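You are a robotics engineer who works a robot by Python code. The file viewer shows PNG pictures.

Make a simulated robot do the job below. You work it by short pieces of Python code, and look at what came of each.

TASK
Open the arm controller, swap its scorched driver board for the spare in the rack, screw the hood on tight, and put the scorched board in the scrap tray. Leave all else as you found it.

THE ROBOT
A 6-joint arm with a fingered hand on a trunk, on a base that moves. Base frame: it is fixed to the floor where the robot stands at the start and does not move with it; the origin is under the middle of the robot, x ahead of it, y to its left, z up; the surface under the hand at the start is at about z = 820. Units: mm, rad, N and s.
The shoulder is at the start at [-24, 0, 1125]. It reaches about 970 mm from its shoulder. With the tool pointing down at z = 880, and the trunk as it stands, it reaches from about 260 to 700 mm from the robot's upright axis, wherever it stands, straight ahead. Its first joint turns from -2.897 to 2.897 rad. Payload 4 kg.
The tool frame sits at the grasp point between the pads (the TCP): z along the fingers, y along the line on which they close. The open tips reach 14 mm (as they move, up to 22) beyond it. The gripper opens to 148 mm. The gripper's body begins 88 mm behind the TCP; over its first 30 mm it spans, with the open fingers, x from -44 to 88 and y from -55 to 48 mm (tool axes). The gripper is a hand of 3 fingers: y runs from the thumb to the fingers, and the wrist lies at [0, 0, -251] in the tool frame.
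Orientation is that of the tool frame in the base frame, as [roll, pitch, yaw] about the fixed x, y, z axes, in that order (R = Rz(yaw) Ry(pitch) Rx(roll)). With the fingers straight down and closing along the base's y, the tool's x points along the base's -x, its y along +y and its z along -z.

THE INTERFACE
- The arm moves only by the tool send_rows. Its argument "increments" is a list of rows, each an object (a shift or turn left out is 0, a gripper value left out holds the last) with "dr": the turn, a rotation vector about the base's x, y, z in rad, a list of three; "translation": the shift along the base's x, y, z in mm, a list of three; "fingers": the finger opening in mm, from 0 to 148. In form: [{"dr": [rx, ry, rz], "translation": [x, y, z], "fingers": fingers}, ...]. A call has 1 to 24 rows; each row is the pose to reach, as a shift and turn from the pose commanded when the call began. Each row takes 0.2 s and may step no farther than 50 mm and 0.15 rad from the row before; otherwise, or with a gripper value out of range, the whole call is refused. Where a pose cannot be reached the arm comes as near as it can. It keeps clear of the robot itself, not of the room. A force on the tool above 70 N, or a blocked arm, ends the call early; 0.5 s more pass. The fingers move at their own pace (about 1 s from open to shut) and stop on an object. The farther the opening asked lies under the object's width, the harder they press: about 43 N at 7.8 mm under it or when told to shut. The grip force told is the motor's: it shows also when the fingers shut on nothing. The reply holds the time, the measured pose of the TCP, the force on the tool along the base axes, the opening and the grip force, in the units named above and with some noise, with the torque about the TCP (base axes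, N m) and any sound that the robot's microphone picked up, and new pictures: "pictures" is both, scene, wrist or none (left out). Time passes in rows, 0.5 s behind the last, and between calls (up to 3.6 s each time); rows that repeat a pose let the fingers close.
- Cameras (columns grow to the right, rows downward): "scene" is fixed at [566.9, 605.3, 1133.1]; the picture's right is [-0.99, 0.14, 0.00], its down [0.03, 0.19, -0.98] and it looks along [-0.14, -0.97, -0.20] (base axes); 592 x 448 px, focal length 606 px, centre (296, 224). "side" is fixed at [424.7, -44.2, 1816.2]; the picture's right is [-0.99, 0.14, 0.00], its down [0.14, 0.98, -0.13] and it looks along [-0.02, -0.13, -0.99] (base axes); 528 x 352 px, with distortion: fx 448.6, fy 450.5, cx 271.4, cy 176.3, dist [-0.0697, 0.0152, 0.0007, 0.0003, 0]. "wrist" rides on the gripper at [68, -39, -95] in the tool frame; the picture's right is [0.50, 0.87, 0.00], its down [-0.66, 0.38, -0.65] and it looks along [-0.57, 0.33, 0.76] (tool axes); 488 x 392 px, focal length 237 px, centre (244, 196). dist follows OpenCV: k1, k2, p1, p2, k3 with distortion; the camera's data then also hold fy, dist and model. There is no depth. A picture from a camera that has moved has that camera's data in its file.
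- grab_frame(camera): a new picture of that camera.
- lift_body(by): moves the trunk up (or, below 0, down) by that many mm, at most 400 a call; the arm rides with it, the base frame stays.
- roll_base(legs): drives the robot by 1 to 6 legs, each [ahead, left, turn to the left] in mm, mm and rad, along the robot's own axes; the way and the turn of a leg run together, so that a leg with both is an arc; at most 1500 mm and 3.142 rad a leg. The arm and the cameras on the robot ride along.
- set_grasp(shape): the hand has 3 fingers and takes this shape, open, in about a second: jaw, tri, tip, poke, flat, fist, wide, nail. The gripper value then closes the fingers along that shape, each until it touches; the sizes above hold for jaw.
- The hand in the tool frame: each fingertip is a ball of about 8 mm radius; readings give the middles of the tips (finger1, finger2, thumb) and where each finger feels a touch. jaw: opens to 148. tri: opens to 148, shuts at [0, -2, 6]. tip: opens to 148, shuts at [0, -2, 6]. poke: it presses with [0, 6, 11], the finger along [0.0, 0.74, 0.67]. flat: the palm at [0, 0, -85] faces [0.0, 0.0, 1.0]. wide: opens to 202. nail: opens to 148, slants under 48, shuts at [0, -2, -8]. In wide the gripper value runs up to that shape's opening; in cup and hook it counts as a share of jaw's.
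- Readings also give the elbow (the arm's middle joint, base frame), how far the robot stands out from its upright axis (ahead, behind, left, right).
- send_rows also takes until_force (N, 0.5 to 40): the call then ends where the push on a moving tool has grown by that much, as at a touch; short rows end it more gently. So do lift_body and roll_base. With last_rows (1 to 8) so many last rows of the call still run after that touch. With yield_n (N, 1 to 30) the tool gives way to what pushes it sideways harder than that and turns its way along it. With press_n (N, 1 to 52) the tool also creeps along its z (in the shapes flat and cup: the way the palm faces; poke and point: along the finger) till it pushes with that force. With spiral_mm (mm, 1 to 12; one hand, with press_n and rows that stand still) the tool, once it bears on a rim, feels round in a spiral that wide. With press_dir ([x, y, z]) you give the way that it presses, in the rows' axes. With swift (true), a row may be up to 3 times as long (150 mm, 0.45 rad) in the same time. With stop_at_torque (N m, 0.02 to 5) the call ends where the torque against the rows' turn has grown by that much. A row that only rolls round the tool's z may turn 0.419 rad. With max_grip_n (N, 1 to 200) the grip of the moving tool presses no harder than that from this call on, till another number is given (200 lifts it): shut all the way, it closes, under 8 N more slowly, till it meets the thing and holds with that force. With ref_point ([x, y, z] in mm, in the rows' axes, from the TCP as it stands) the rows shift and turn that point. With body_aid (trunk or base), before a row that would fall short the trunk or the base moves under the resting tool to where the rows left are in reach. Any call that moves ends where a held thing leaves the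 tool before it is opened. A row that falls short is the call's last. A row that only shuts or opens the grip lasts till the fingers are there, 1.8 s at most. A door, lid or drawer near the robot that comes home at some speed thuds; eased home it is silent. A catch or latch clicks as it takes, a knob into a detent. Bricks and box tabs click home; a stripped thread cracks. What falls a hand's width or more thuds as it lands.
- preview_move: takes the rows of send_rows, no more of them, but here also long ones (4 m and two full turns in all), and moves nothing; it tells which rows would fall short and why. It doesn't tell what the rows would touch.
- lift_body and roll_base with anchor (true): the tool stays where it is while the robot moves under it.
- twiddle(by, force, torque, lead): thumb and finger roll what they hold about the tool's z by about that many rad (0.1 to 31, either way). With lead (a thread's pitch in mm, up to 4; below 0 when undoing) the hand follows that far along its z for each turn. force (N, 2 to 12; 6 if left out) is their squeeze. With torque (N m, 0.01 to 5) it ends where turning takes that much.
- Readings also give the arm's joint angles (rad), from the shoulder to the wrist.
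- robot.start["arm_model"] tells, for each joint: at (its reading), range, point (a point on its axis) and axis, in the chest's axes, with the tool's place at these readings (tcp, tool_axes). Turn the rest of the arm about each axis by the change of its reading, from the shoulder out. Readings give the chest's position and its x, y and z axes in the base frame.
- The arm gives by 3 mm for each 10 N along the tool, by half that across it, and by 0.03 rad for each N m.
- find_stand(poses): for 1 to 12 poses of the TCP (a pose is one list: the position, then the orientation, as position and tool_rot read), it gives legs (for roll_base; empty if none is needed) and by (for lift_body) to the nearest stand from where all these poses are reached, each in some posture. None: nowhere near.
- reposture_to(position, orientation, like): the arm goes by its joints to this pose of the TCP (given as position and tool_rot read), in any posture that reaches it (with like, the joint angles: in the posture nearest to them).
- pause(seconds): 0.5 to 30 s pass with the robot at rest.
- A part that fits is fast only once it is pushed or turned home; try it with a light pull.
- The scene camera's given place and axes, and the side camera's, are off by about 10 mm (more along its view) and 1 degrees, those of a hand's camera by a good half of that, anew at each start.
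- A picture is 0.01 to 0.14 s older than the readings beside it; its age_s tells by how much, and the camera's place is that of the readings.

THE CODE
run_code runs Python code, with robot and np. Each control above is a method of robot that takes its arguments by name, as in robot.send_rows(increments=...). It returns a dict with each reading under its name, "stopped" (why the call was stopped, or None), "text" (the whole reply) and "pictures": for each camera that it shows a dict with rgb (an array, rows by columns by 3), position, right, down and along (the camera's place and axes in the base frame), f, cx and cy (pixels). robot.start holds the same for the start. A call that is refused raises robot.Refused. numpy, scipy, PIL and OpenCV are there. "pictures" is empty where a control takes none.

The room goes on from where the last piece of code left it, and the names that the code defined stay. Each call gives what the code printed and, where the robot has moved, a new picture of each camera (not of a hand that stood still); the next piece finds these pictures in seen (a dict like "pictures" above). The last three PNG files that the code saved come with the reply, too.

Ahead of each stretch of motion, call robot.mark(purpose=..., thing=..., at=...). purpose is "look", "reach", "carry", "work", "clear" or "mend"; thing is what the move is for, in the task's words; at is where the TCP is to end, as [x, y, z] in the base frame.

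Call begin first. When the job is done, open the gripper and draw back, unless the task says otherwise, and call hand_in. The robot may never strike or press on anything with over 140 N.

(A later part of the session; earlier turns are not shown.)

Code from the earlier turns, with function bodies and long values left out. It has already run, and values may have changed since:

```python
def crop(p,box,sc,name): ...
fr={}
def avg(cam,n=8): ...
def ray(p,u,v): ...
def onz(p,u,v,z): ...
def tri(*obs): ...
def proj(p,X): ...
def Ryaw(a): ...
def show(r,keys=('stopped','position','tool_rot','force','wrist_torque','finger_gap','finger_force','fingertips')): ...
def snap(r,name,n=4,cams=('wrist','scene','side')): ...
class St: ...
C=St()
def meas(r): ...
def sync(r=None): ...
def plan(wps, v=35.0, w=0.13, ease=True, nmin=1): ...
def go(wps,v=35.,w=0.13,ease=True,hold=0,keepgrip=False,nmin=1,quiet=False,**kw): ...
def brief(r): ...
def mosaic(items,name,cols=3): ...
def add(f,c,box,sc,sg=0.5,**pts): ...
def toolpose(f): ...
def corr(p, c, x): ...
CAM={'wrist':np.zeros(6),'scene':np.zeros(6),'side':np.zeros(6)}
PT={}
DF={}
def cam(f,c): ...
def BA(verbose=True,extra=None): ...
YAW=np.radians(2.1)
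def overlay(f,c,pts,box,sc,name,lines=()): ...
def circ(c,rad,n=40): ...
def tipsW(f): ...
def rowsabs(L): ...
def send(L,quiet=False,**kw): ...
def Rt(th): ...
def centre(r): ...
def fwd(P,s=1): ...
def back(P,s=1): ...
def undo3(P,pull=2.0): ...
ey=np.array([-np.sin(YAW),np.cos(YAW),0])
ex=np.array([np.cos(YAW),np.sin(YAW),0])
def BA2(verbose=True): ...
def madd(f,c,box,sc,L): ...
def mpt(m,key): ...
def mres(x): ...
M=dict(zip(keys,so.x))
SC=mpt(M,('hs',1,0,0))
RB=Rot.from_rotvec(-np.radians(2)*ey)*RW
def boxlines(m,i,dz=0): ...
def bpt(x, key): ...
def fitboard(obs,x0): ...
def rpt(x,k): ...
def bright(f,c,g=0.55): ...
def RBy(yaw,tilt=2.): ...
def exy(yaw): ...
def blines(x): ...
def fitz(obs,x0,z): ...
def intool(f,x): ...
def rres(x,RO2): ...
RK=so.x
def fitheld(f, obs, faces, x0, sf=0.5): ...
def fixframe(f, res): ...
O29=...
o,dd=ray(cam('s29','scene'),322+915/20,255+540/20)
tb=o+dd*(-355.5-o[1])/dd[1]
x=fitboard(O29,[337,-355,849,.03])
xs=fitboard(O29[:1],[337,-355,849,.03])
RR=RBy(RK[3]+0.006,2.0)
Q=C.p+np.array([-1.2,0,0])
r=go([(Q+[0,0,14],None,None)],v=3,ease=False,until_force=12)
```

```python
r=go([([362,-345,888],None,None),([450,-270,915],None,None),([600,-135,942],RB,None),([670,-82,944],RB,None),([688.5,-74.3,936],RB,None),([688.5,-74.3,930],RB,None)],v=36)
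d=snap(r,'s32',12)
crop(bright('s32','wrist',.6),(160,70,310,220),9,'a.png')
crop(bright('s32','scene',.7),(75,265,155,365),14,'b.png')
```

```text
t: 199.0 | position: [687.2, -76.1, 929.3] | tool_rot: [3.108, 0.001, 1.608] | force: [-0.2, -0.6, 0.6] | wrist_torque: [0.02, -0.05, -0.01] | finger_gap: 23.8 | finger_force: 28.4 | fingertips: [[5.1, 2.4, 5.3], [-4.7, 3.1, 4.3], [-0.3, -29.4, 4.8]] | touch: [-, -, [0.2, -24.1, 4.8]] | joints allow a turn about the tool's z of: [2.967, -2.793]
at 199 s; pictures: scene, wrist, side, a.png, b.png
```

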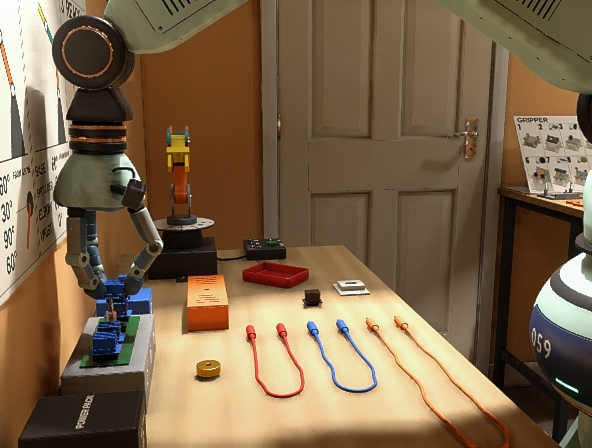

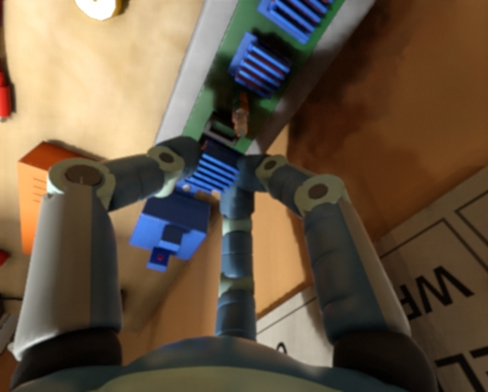

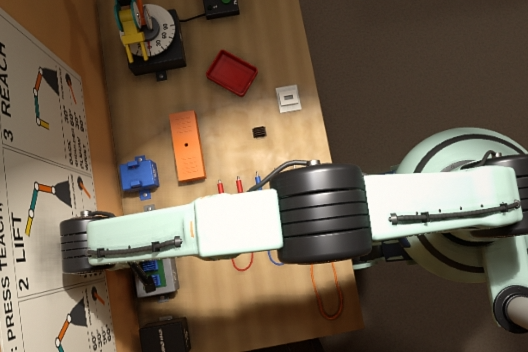

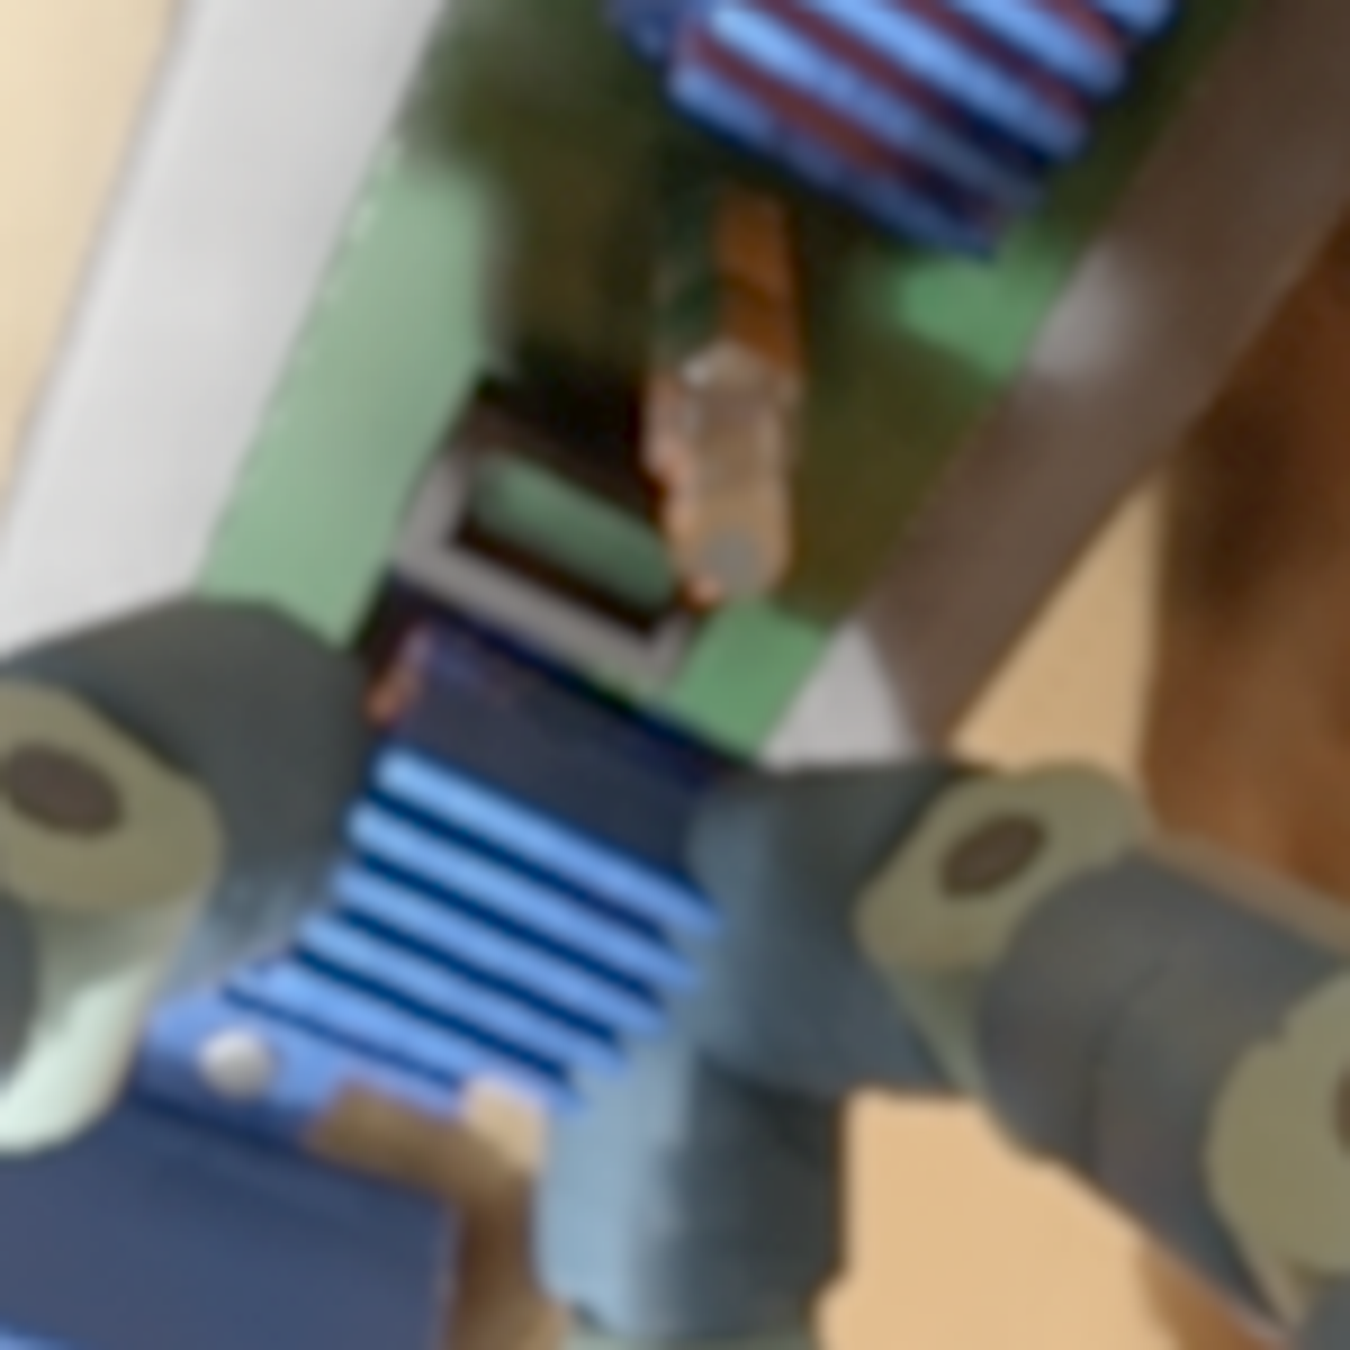

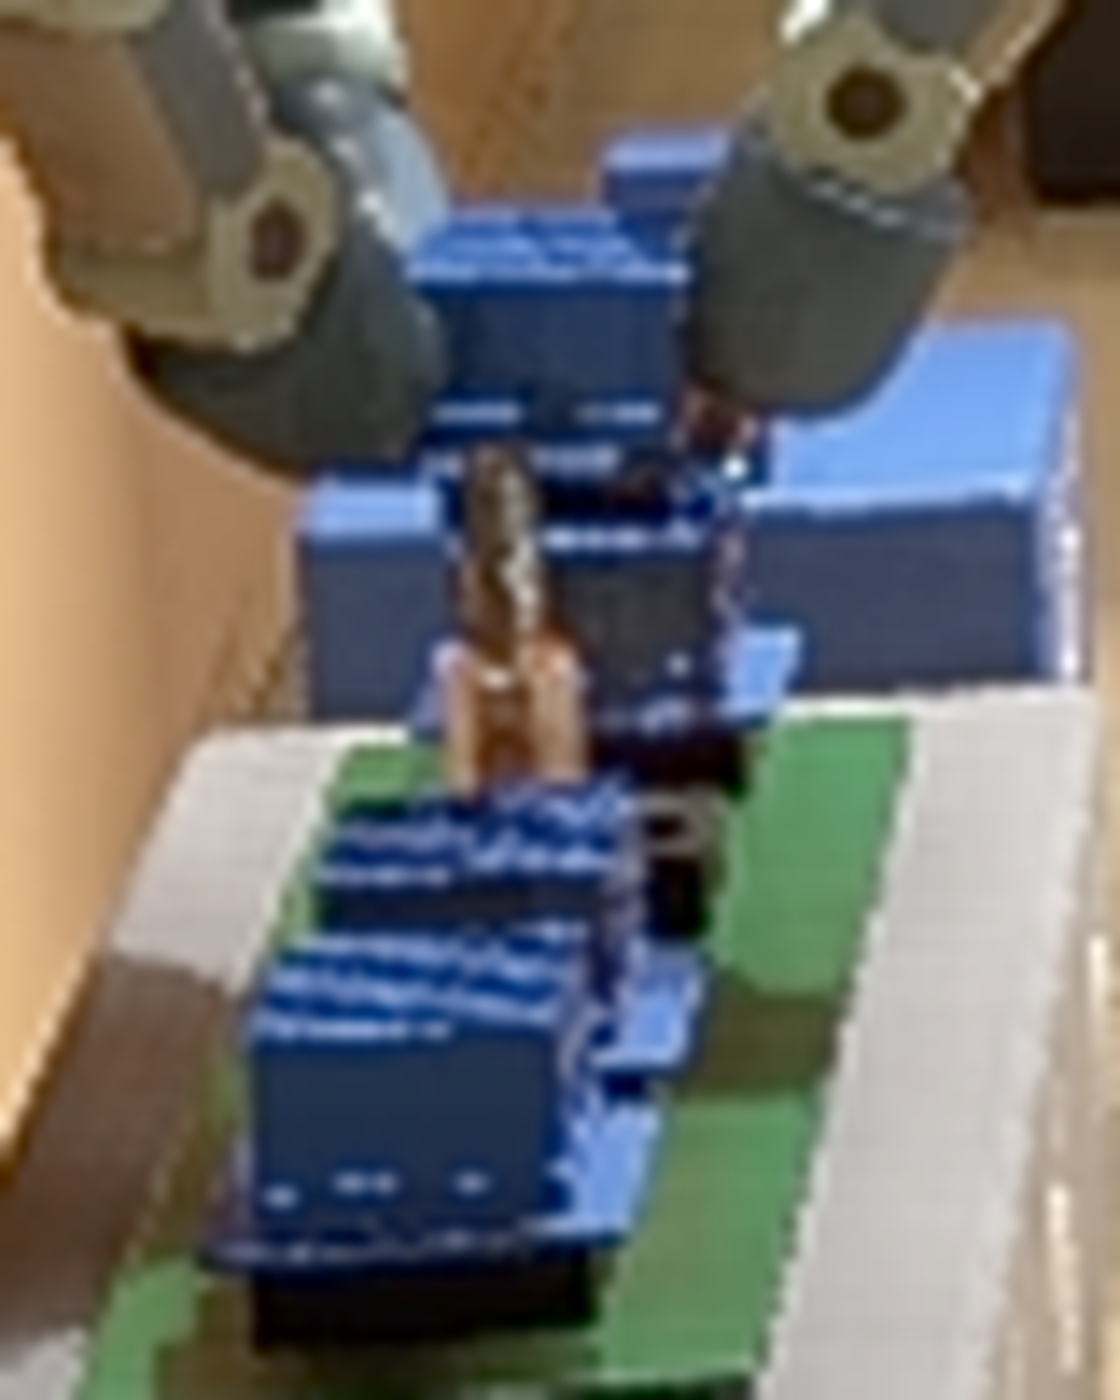

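```python
b=(160,70)
KN=[(('hs',2,-1,-1),(668,92)),(('hs',2,1,-1),(990,262)),(('stud',0,0,0),(735,562))]
KN=[(k,(b[0]+p[0]/9,b[1]+p[1]/9)) for k,p in KN]
def sock(sx,sy,L,W,z): return SC*[1,1,0]+ex*sx*L/2+ey*sy*W/2+[0,0,z]
DF['s32']=np.zeros(6)
for k,uv in KN: print(k,(proj(cam('s32','wrist'),mpt(M,k))-uv).round(2))
def resk(): return np.concatenate([proj(cam('s32','wrist'),mpt(M,k))-uv for k,uv in KN]+[proj(cam('s32','wrist'),PT['nutT'])-[97.5,0] if False else []])
fixframe('s32',resk)
print('true tcp',toolpose('s32')[0]+cam('s32','wrist')['position']-corr(fr['s32']['wrist'],'wrist',CAM['wrist'])['position'])
for nme,uv in (('out -1-1',(392,560)),('out 1-1',(657,688)),('in -1-1',(447,535)),('in 1-1',(647,642)),('in -1 1',(482,455)),('out -1 1',(462,420))):
    X=onz(cam('s32','wrist'),b[0]+uv[0]/9,b[1]+uv[1]/9,880.6)-SC; print(nme,round(X@ex,2),round(X@ey,2))
O32=[('s32','wrist',(160,70),9,[(('hs',-1,1),(385,745)),(('hs',1,1),(728,912)),(('hs',1,-1),(580,1115))]),
('s32','wrist',(160,85),8,[(('hs',-1,-1),(245,742)),(('pcb',-1,1),(345,382)),(('pcb',1,1),(700,550))]),
('s32','scene',(75,265),14,[(('hs',1,1),(405,277)),(('hs',-1,1),(692,277)),(('hs',1,-1),(452,208))])]
H32=fitheld('s32',O32,[],[676,-75,931,.036,0,0])
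PL=np.mean([bpt(H32,('plug',a,c)) for a in(1,-1) for c in (1,-1)],0); print('plug',PL,'rel socket',(PL-SC)@ex,(PL-SC)@ey)
overlay('s32','wrist',[],(160,70,310,220),9,'a.png',blines(H32)+[[sock(a,c,L,W,880.6) for a,c in((1,1),(1,-1),(-1,-1),(-1,1),(1,1))] for L,W in((24,14),(18.5,8.5))])
overlay('s32','scene',[],(75,265,155,365),14,'b.png',blines(H32)+boxlines(M,3)+[[sock(a,c,24,14,880.6) for a,c in((1,1),(1,-1),(-1,-1),(-1,1),(1,1))]])
```

```text
('hs', 2, -1, -1) [3.   1.01]
('hs', 2, 1, -1) [1.23 2.51]
('stud', 0, 0, 0) [1.2  0.53]
frame [ 0.853  0.232  0.903 -0.001  0.     0.001] 0.6
true tcp [688.3458 -76.2971 928.8043]
out -1-1 -11.55 -6.86
out 1-1 11.22 -6.84
in -1-1 -8.75 -2.99
in 1-1 8.62 -3.63
in -1 1 -9.12 4.01
out -1 1 -11.5 5.72
held [674.091 -75.825 929.899   0.02    0.007  -0.033] sd [0.175 0.325 0.43  0.013 0.019 0.017] rms 0.8 in tool [  0.76 -13.06  -1.04]
plug [674.7938 -75.6738 908.4109] rel socket -1.7551051567248404 -1.0459055807087996
at 199 s; pictures: a.png, b.png
```

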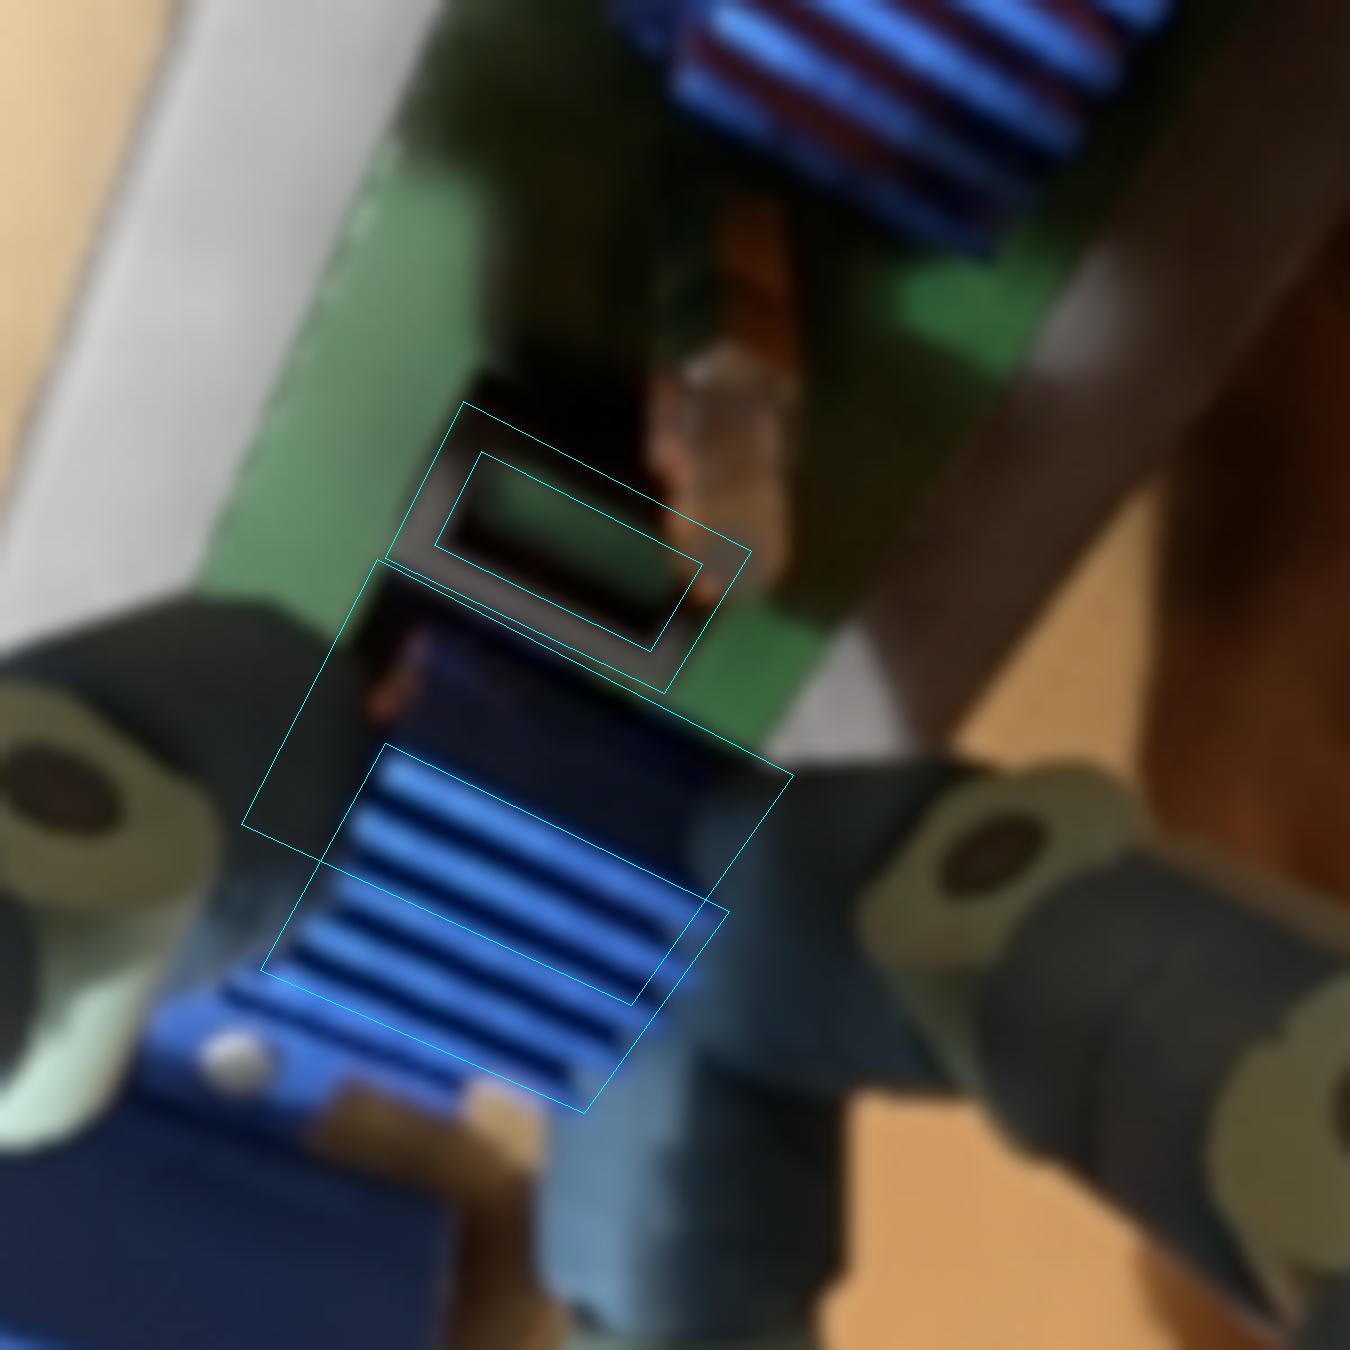

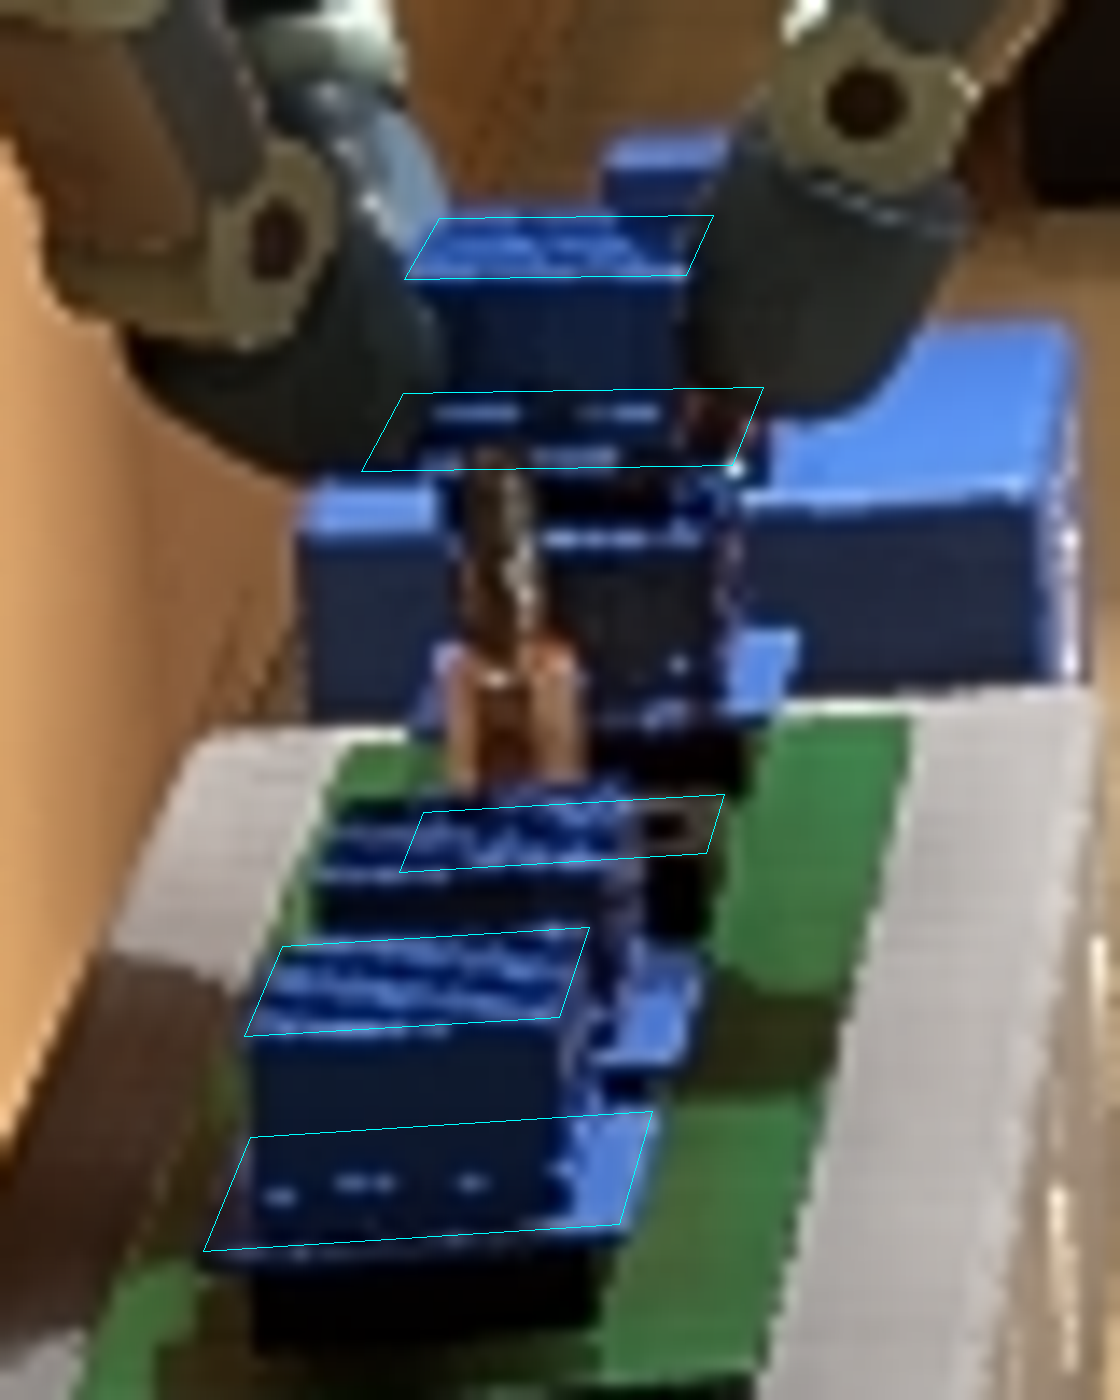

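```python
o,dd=ray(cam('s32','scene'),54.5,195); print('hand body edge',o+dd*(-50-o[1])/dd[1])
RI=RBy(YAW+0.008,1.6)
Q=C.p+ex*1.9+ey*1.2
r=go([(Q+[0,0,-6],RI,None),(Q+[0,0,-24.5],RI,None)],v=5,ease=False,until_force=3)
d=snap(r,'s33',12)
crop(bright('s33','wrist',.6),(160,60,310,210),9,'a.png')
crop(bright('s33','scene',.7),(75,275,155,365),14,'b.png')
```

```text
hand body edge [ 725.8173  -50.     1034.8355]
t: 200.4 | position: [691.3, -72.6, 904.3] | tool_rot: [3.115, 0.0, 1.615] | force: [0.1, 0.2, 0.2] | wrist_torque: [-0.01, 0.01, -0.03] | finger_gap: 23.8 | finger_force: 28.4 | fingertips: [[5.1, 2.4, 5.3], [-4.7, 3.1, 4.3], [-0.3, -29.4, 4.8]] | touch: [-, -, [0.2, -23.4, 4.8]] | joints allow a turn about the tool's z of: [2.967, -2.793]
at 200 s; pictures: scene, wrist, side, a.png, b.png
```

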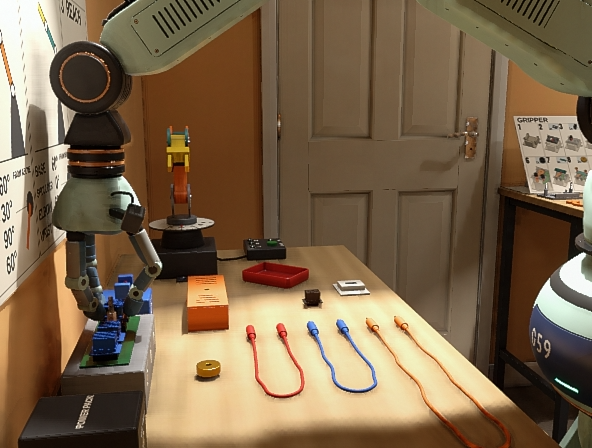

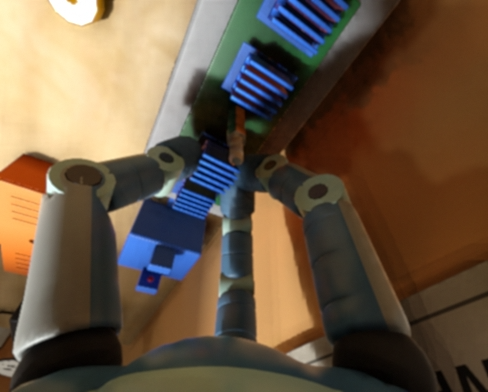

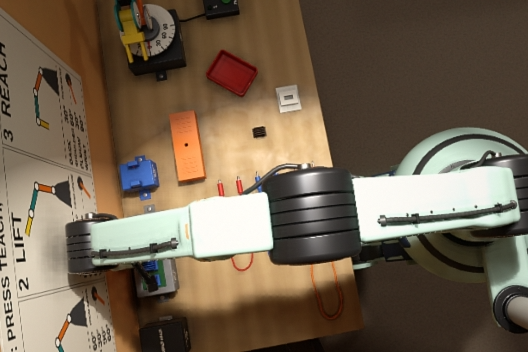

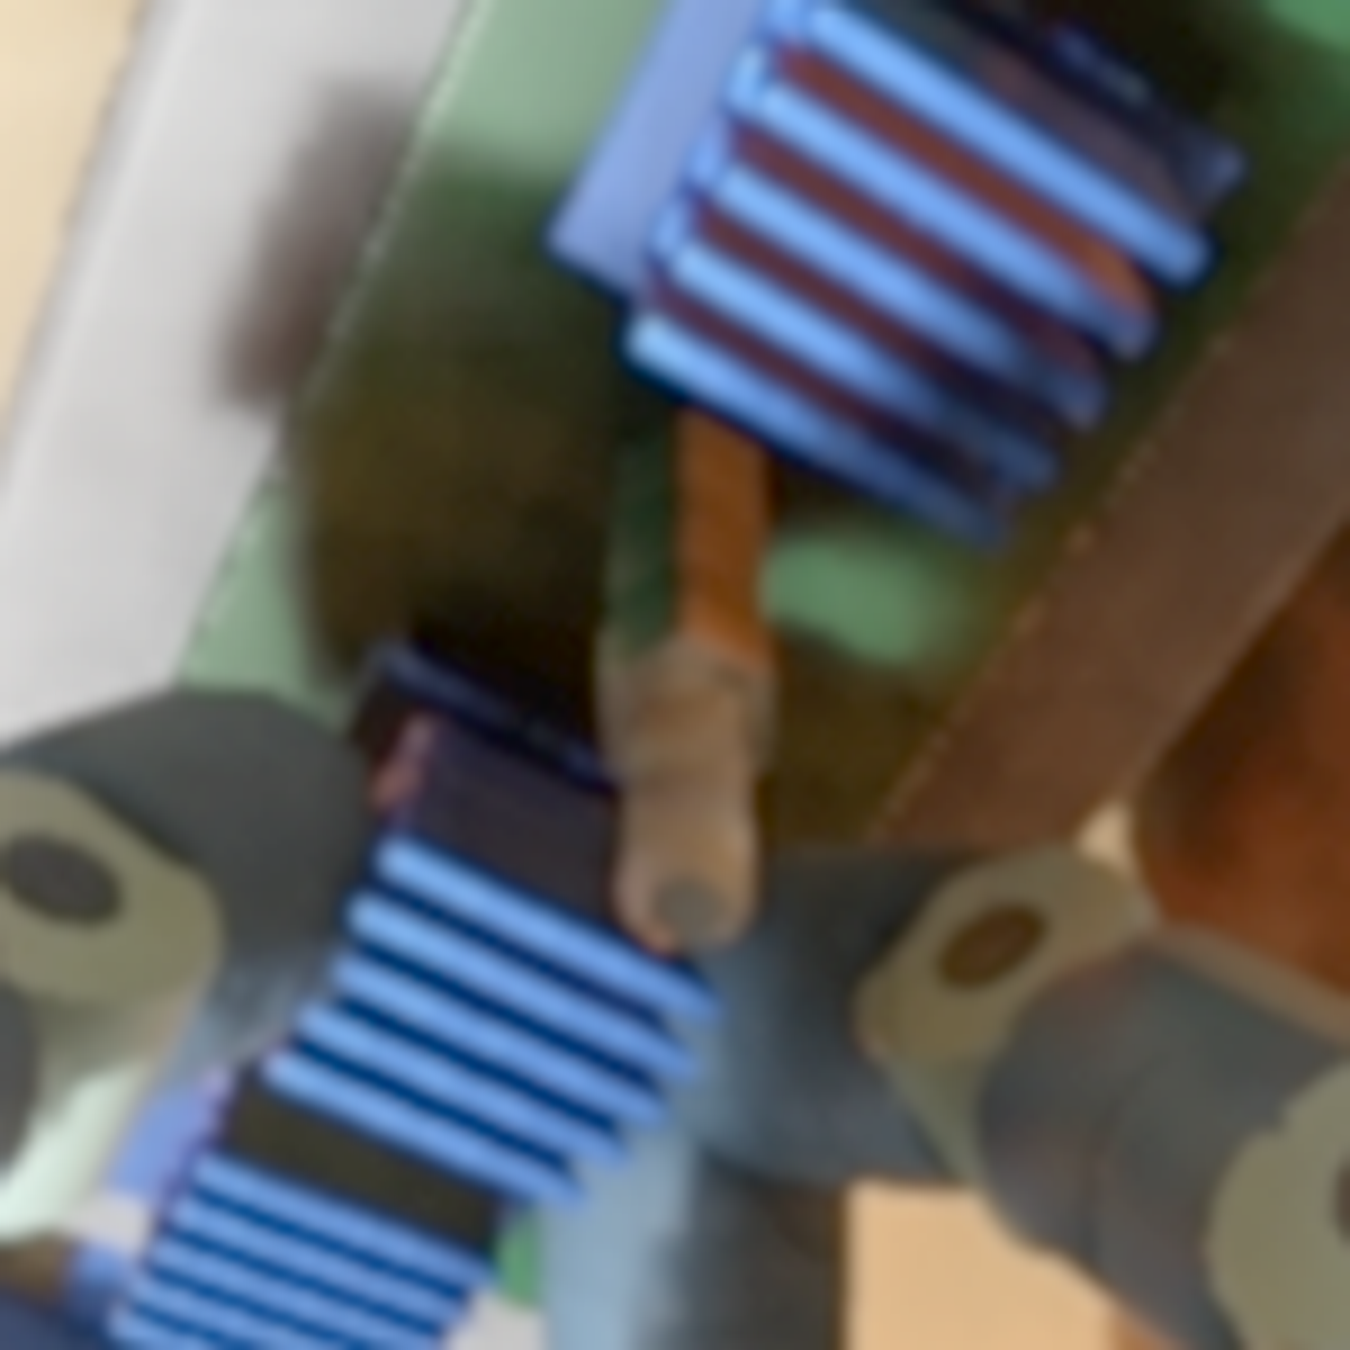

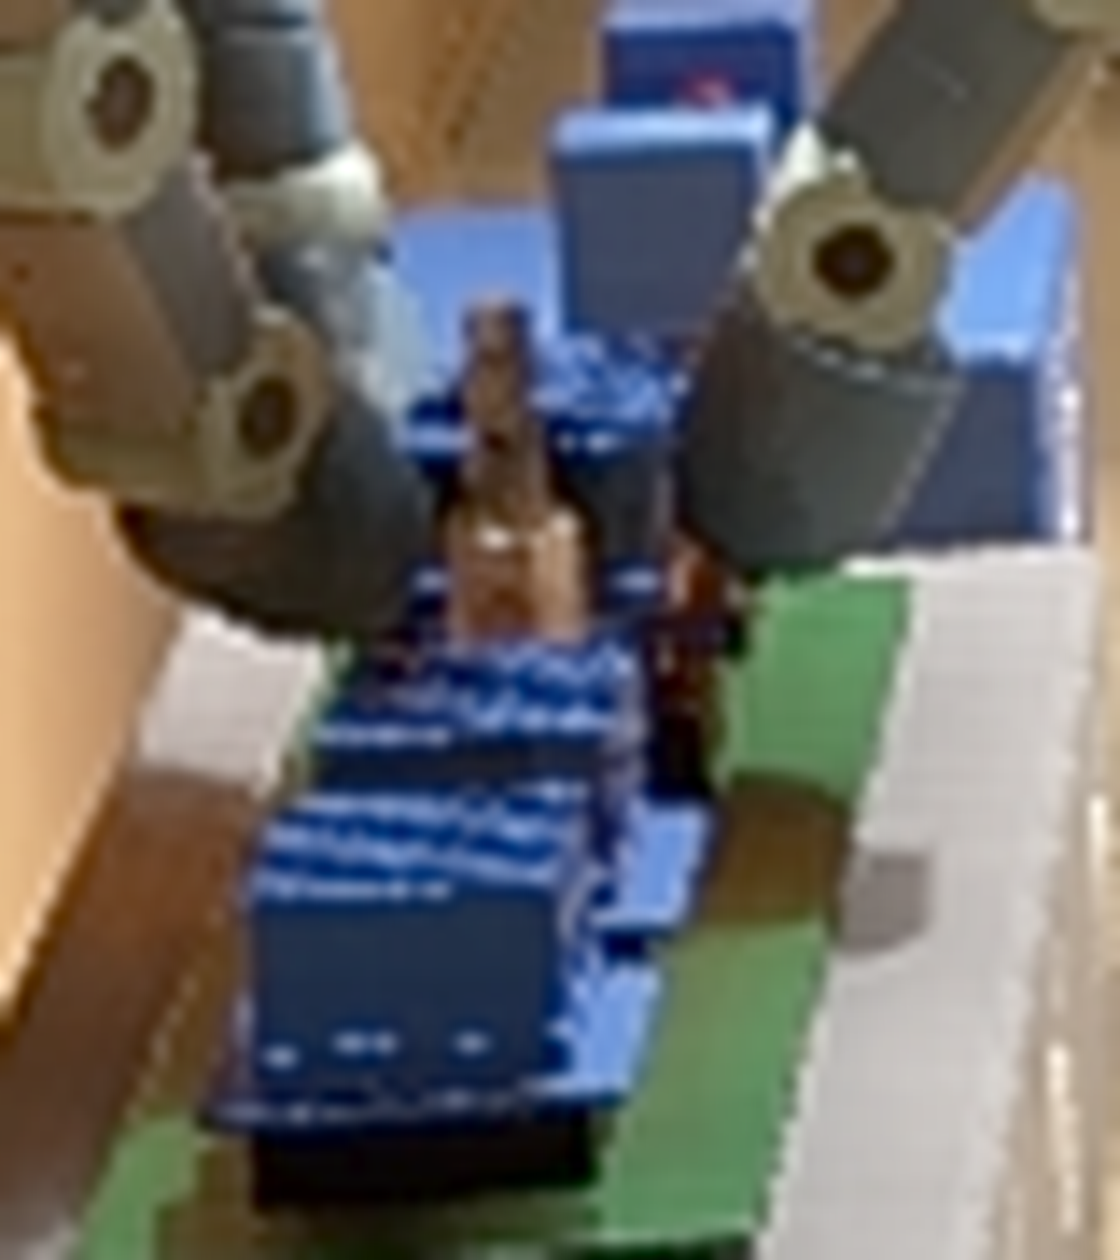

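```python
def camM(f):
    p=cam(f,'wrist'); return np.array([p['right'],p['down'],p['along']]).T,p['position']
def transfer(X,f0,f1):
    A,a=camM(f0);B,b_=camM(f1); return b_+B@(A.T@(X-a))
def localize(f,box,sc,L):
    KN=[(k,(box[0]+p[0]/sc,box[1]+p[1]/sc)) for k,p in L]
    fixframe(f,lambda:np.concatenate([proj(cam(f,'wrist'),mpt(M,k))-uv for k,uv in KN]))
    t=toolpose(f)[0]+cam(f,'wrist')['position']-corr(fr[f]['wrist'],'wrist',CAM['wrist'])['position']; print('true tcp',t); return t
localize('s33',(160,60),9,[(('hs',2,-1,-1),(622,352)),(('hs',2,1,-1),(992,550)),(('hs',2,1,1),(1212,250)),(('pcb',2,-1,-1),(545,245)),(('stud',0,0,0),(690,903)),(('hs',0,-1,1),(203,1152)),(('hs',0,1,1),(492,1265)),(('hs',0,-1,-1),(105,1335))])
P33=transfer(PL,'s32','s33'); print('plug',P33,(P33-SC)@ex,(P33-SC)@ey)
O33=[('s33','wrist',(160,60),9,[(('hs',-1,1),(385,835)),(('hs',1,1),(726,1000)),(('hs',1,-1),(578,1207)),(('hs',-1,-1),(260,1075)),(('pcb',-1,1),(392,648))]),
('s33','scene',(75,275),14,[(('hs',1,1),(392,447)),(('hs',-1,1),(675,443))])]
H33=fitheld('s33',O33,[],[676,-75,905,.036,0,0])
P=np.mean([bpt(H33,('plug',a,c)) for a in(1,-1) for c in (1,-1)],0); print('plug',P,(P-SC)@ex,(P-SC)@ey)
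```

```text
frame [-0.344 -0.722 -0.342 -0.     0.001  0.001] 0.75
true tcp [690.6022 -72.1344 904.0691]
plug [676.7474 -73.6381 883.2364] 0.2718029546577952 0.9169070962551119
held [676.158 -73.846 904.915   0.024   0.008  -0.044] sd [0.171 0.369 0.492 0.014 0.023 0.021] rms 0.56 in tool [ -0.58 -15.16  -1.02]
plug [677.1137 -73.6762 883.4372] 0.6365124905189138 0.8653828463363328
at 200 s; pictures: none, as the robot has not moved
```

```python
robot.mark(purpose='work',thing='spare driver board',at=[690,-74,897])
Q=C.p-ex*0.5-ey*0.9
r=go([(Q+[0,0,-1],RI,None),(Q+[0,0,-11],RI,None)],v=1.2,ease=False,until_force=5)
d=snap(r,'s34',8)
crop(bright('s34','wrist',.6),(160,60,310,210),9,'a.png')
crop(bright('s34','scene',.7),(75,275,155,365),12,'b.png')
```

```text
t: 202.2 | position: [689.9, -75.4, 900.8] | tool_rot: [3.115, 0.0, 1.615] | force: [-0.7, -0.6, -1.4] | wrist_torque: [0.0, -0.02, -0.03] | finger_gap: 23.8 | finger_force: 28.2 | fingertips: [[5.1, 2.4, 5.3], [-4.7, 3.1, 4.3], [0.1, -28.5, 4.2]] | touch: [-, -, [-0.4, -24.7, 4.7]] | joints allow a turn about the tool's z of: [2.967, -2.793] | stopped in row 6: the force on the tool changed by as much as was asked; the commanded pose now lies on the row's line, as far along as the tool got
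at 202 s; pictures: scene, wrist, side, a.png, b.png
```

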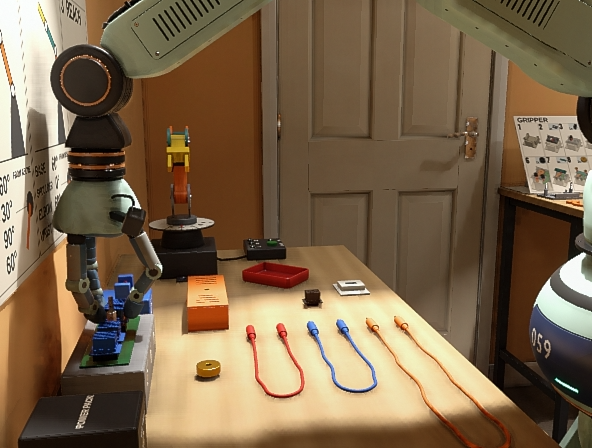

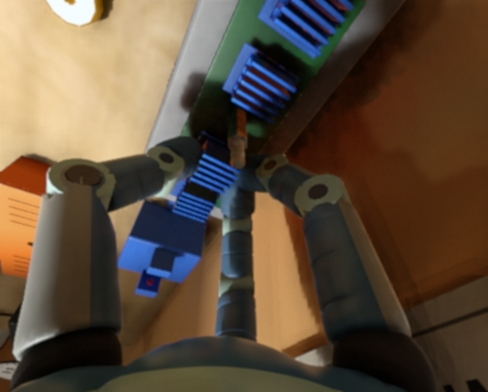

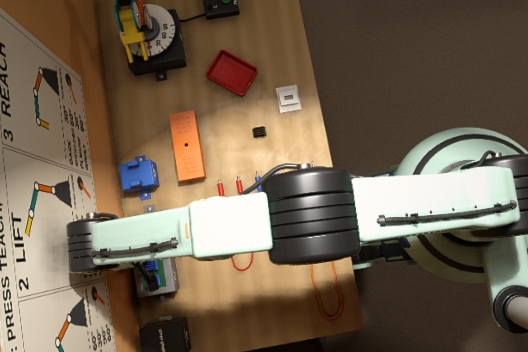

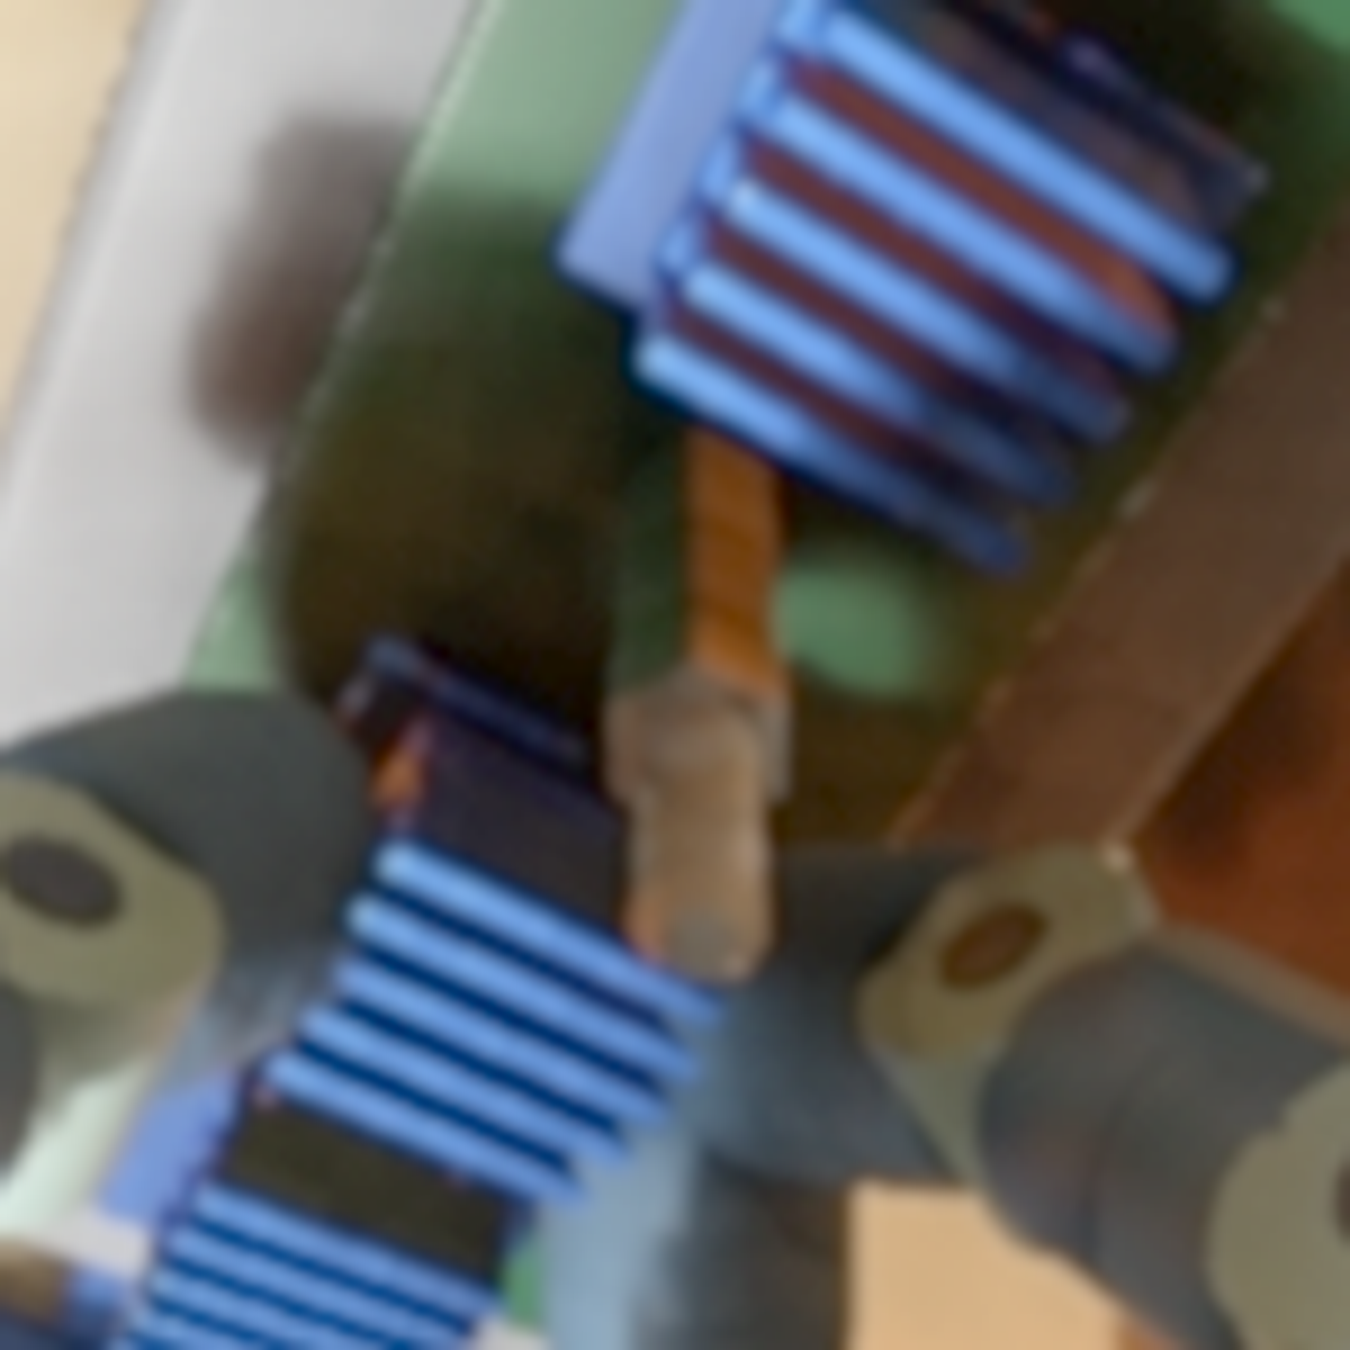

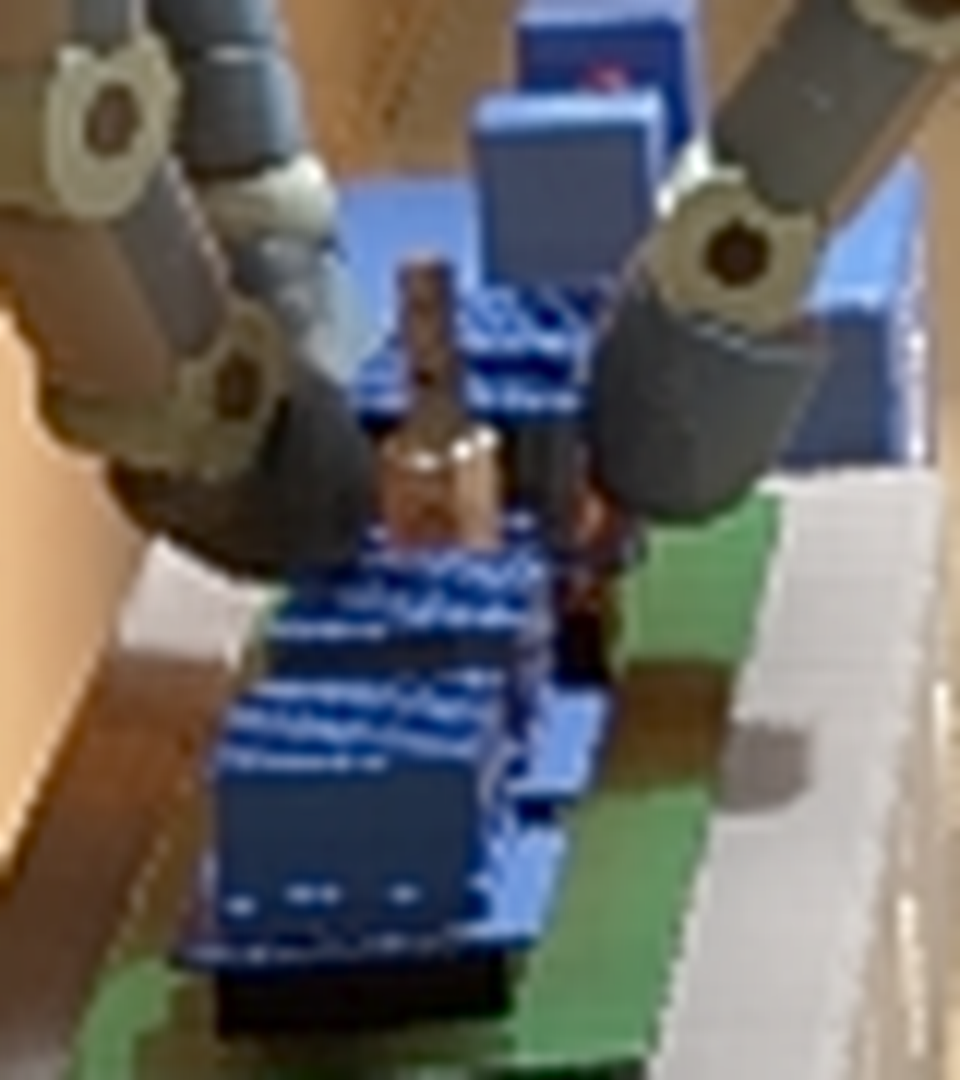

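```python
t=localize('s34',(160,60),9,[(('hs',2,-1,-1),(632,372)),(('hs',2,1,-1),(1012,578)),(('hs',2,1,1),(1235,265)),(('pcb',2,-1,-1),(552,265)),(('stud',0,0,0),(702,940)),(('hs',0,-1,1),(200,1178)),(('hs',0,1,1),(497,1295))])
P=transfer(PL,'s32','s34'); print('plug',P,(P-SC)@ex,(P-SC)@ey)
C.p=t.copy()
r=send([(C.p,C.R,None)]*3,press_n=14,spiral_mm=2.5,press_dir=[0,0,-1])
d=snap(r,'s35',8)
crop(bright('s35','wrist',.6),(160,60,310,210),9,'a.png')
crop(bright('s35','scene',.7),(75,275,155,365),12,'b.png')
```

```text
frame [ 0.903 -0.352 -1.439 -0.001  0.001  0.001] 0.82
true tcp [689.9951 -73.8985 901.6632]
plug [676.311  -74.0571 880.1545] -0.17963808327633712 0.5141238457290496
t: 208.1 | position: [689.5, -73.1, 896.1] | tool_rot: [-3.137, 0.007, 1.635] | force: [-1.5, -0.5, 0.6] | mean force: [-0.43, -0.13, 6.05] | wrist_torque: [0.01, -0.06, -0.02] | finger_gap: 24.3 | finger_force: 28.1 | fingertips: [[5.1, 3.1, 3.9], [-4.7, 3.1, 4.3], [0.1, -28.5, 4.2]] | touch: [-, -, [0.2, -23.5, 4.2]] | joints allow a turn about the tool's z of: [2.967, -2.793] | the tool went since the first touch: [0.3, 0.5, -4.0] | heard: snap | stopped in row 3: it sank and bears again, or is held from two sides; the commanded pose is now the measured one
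at 208 s; pictures: scene, wrist, side, a.png, b.png
```

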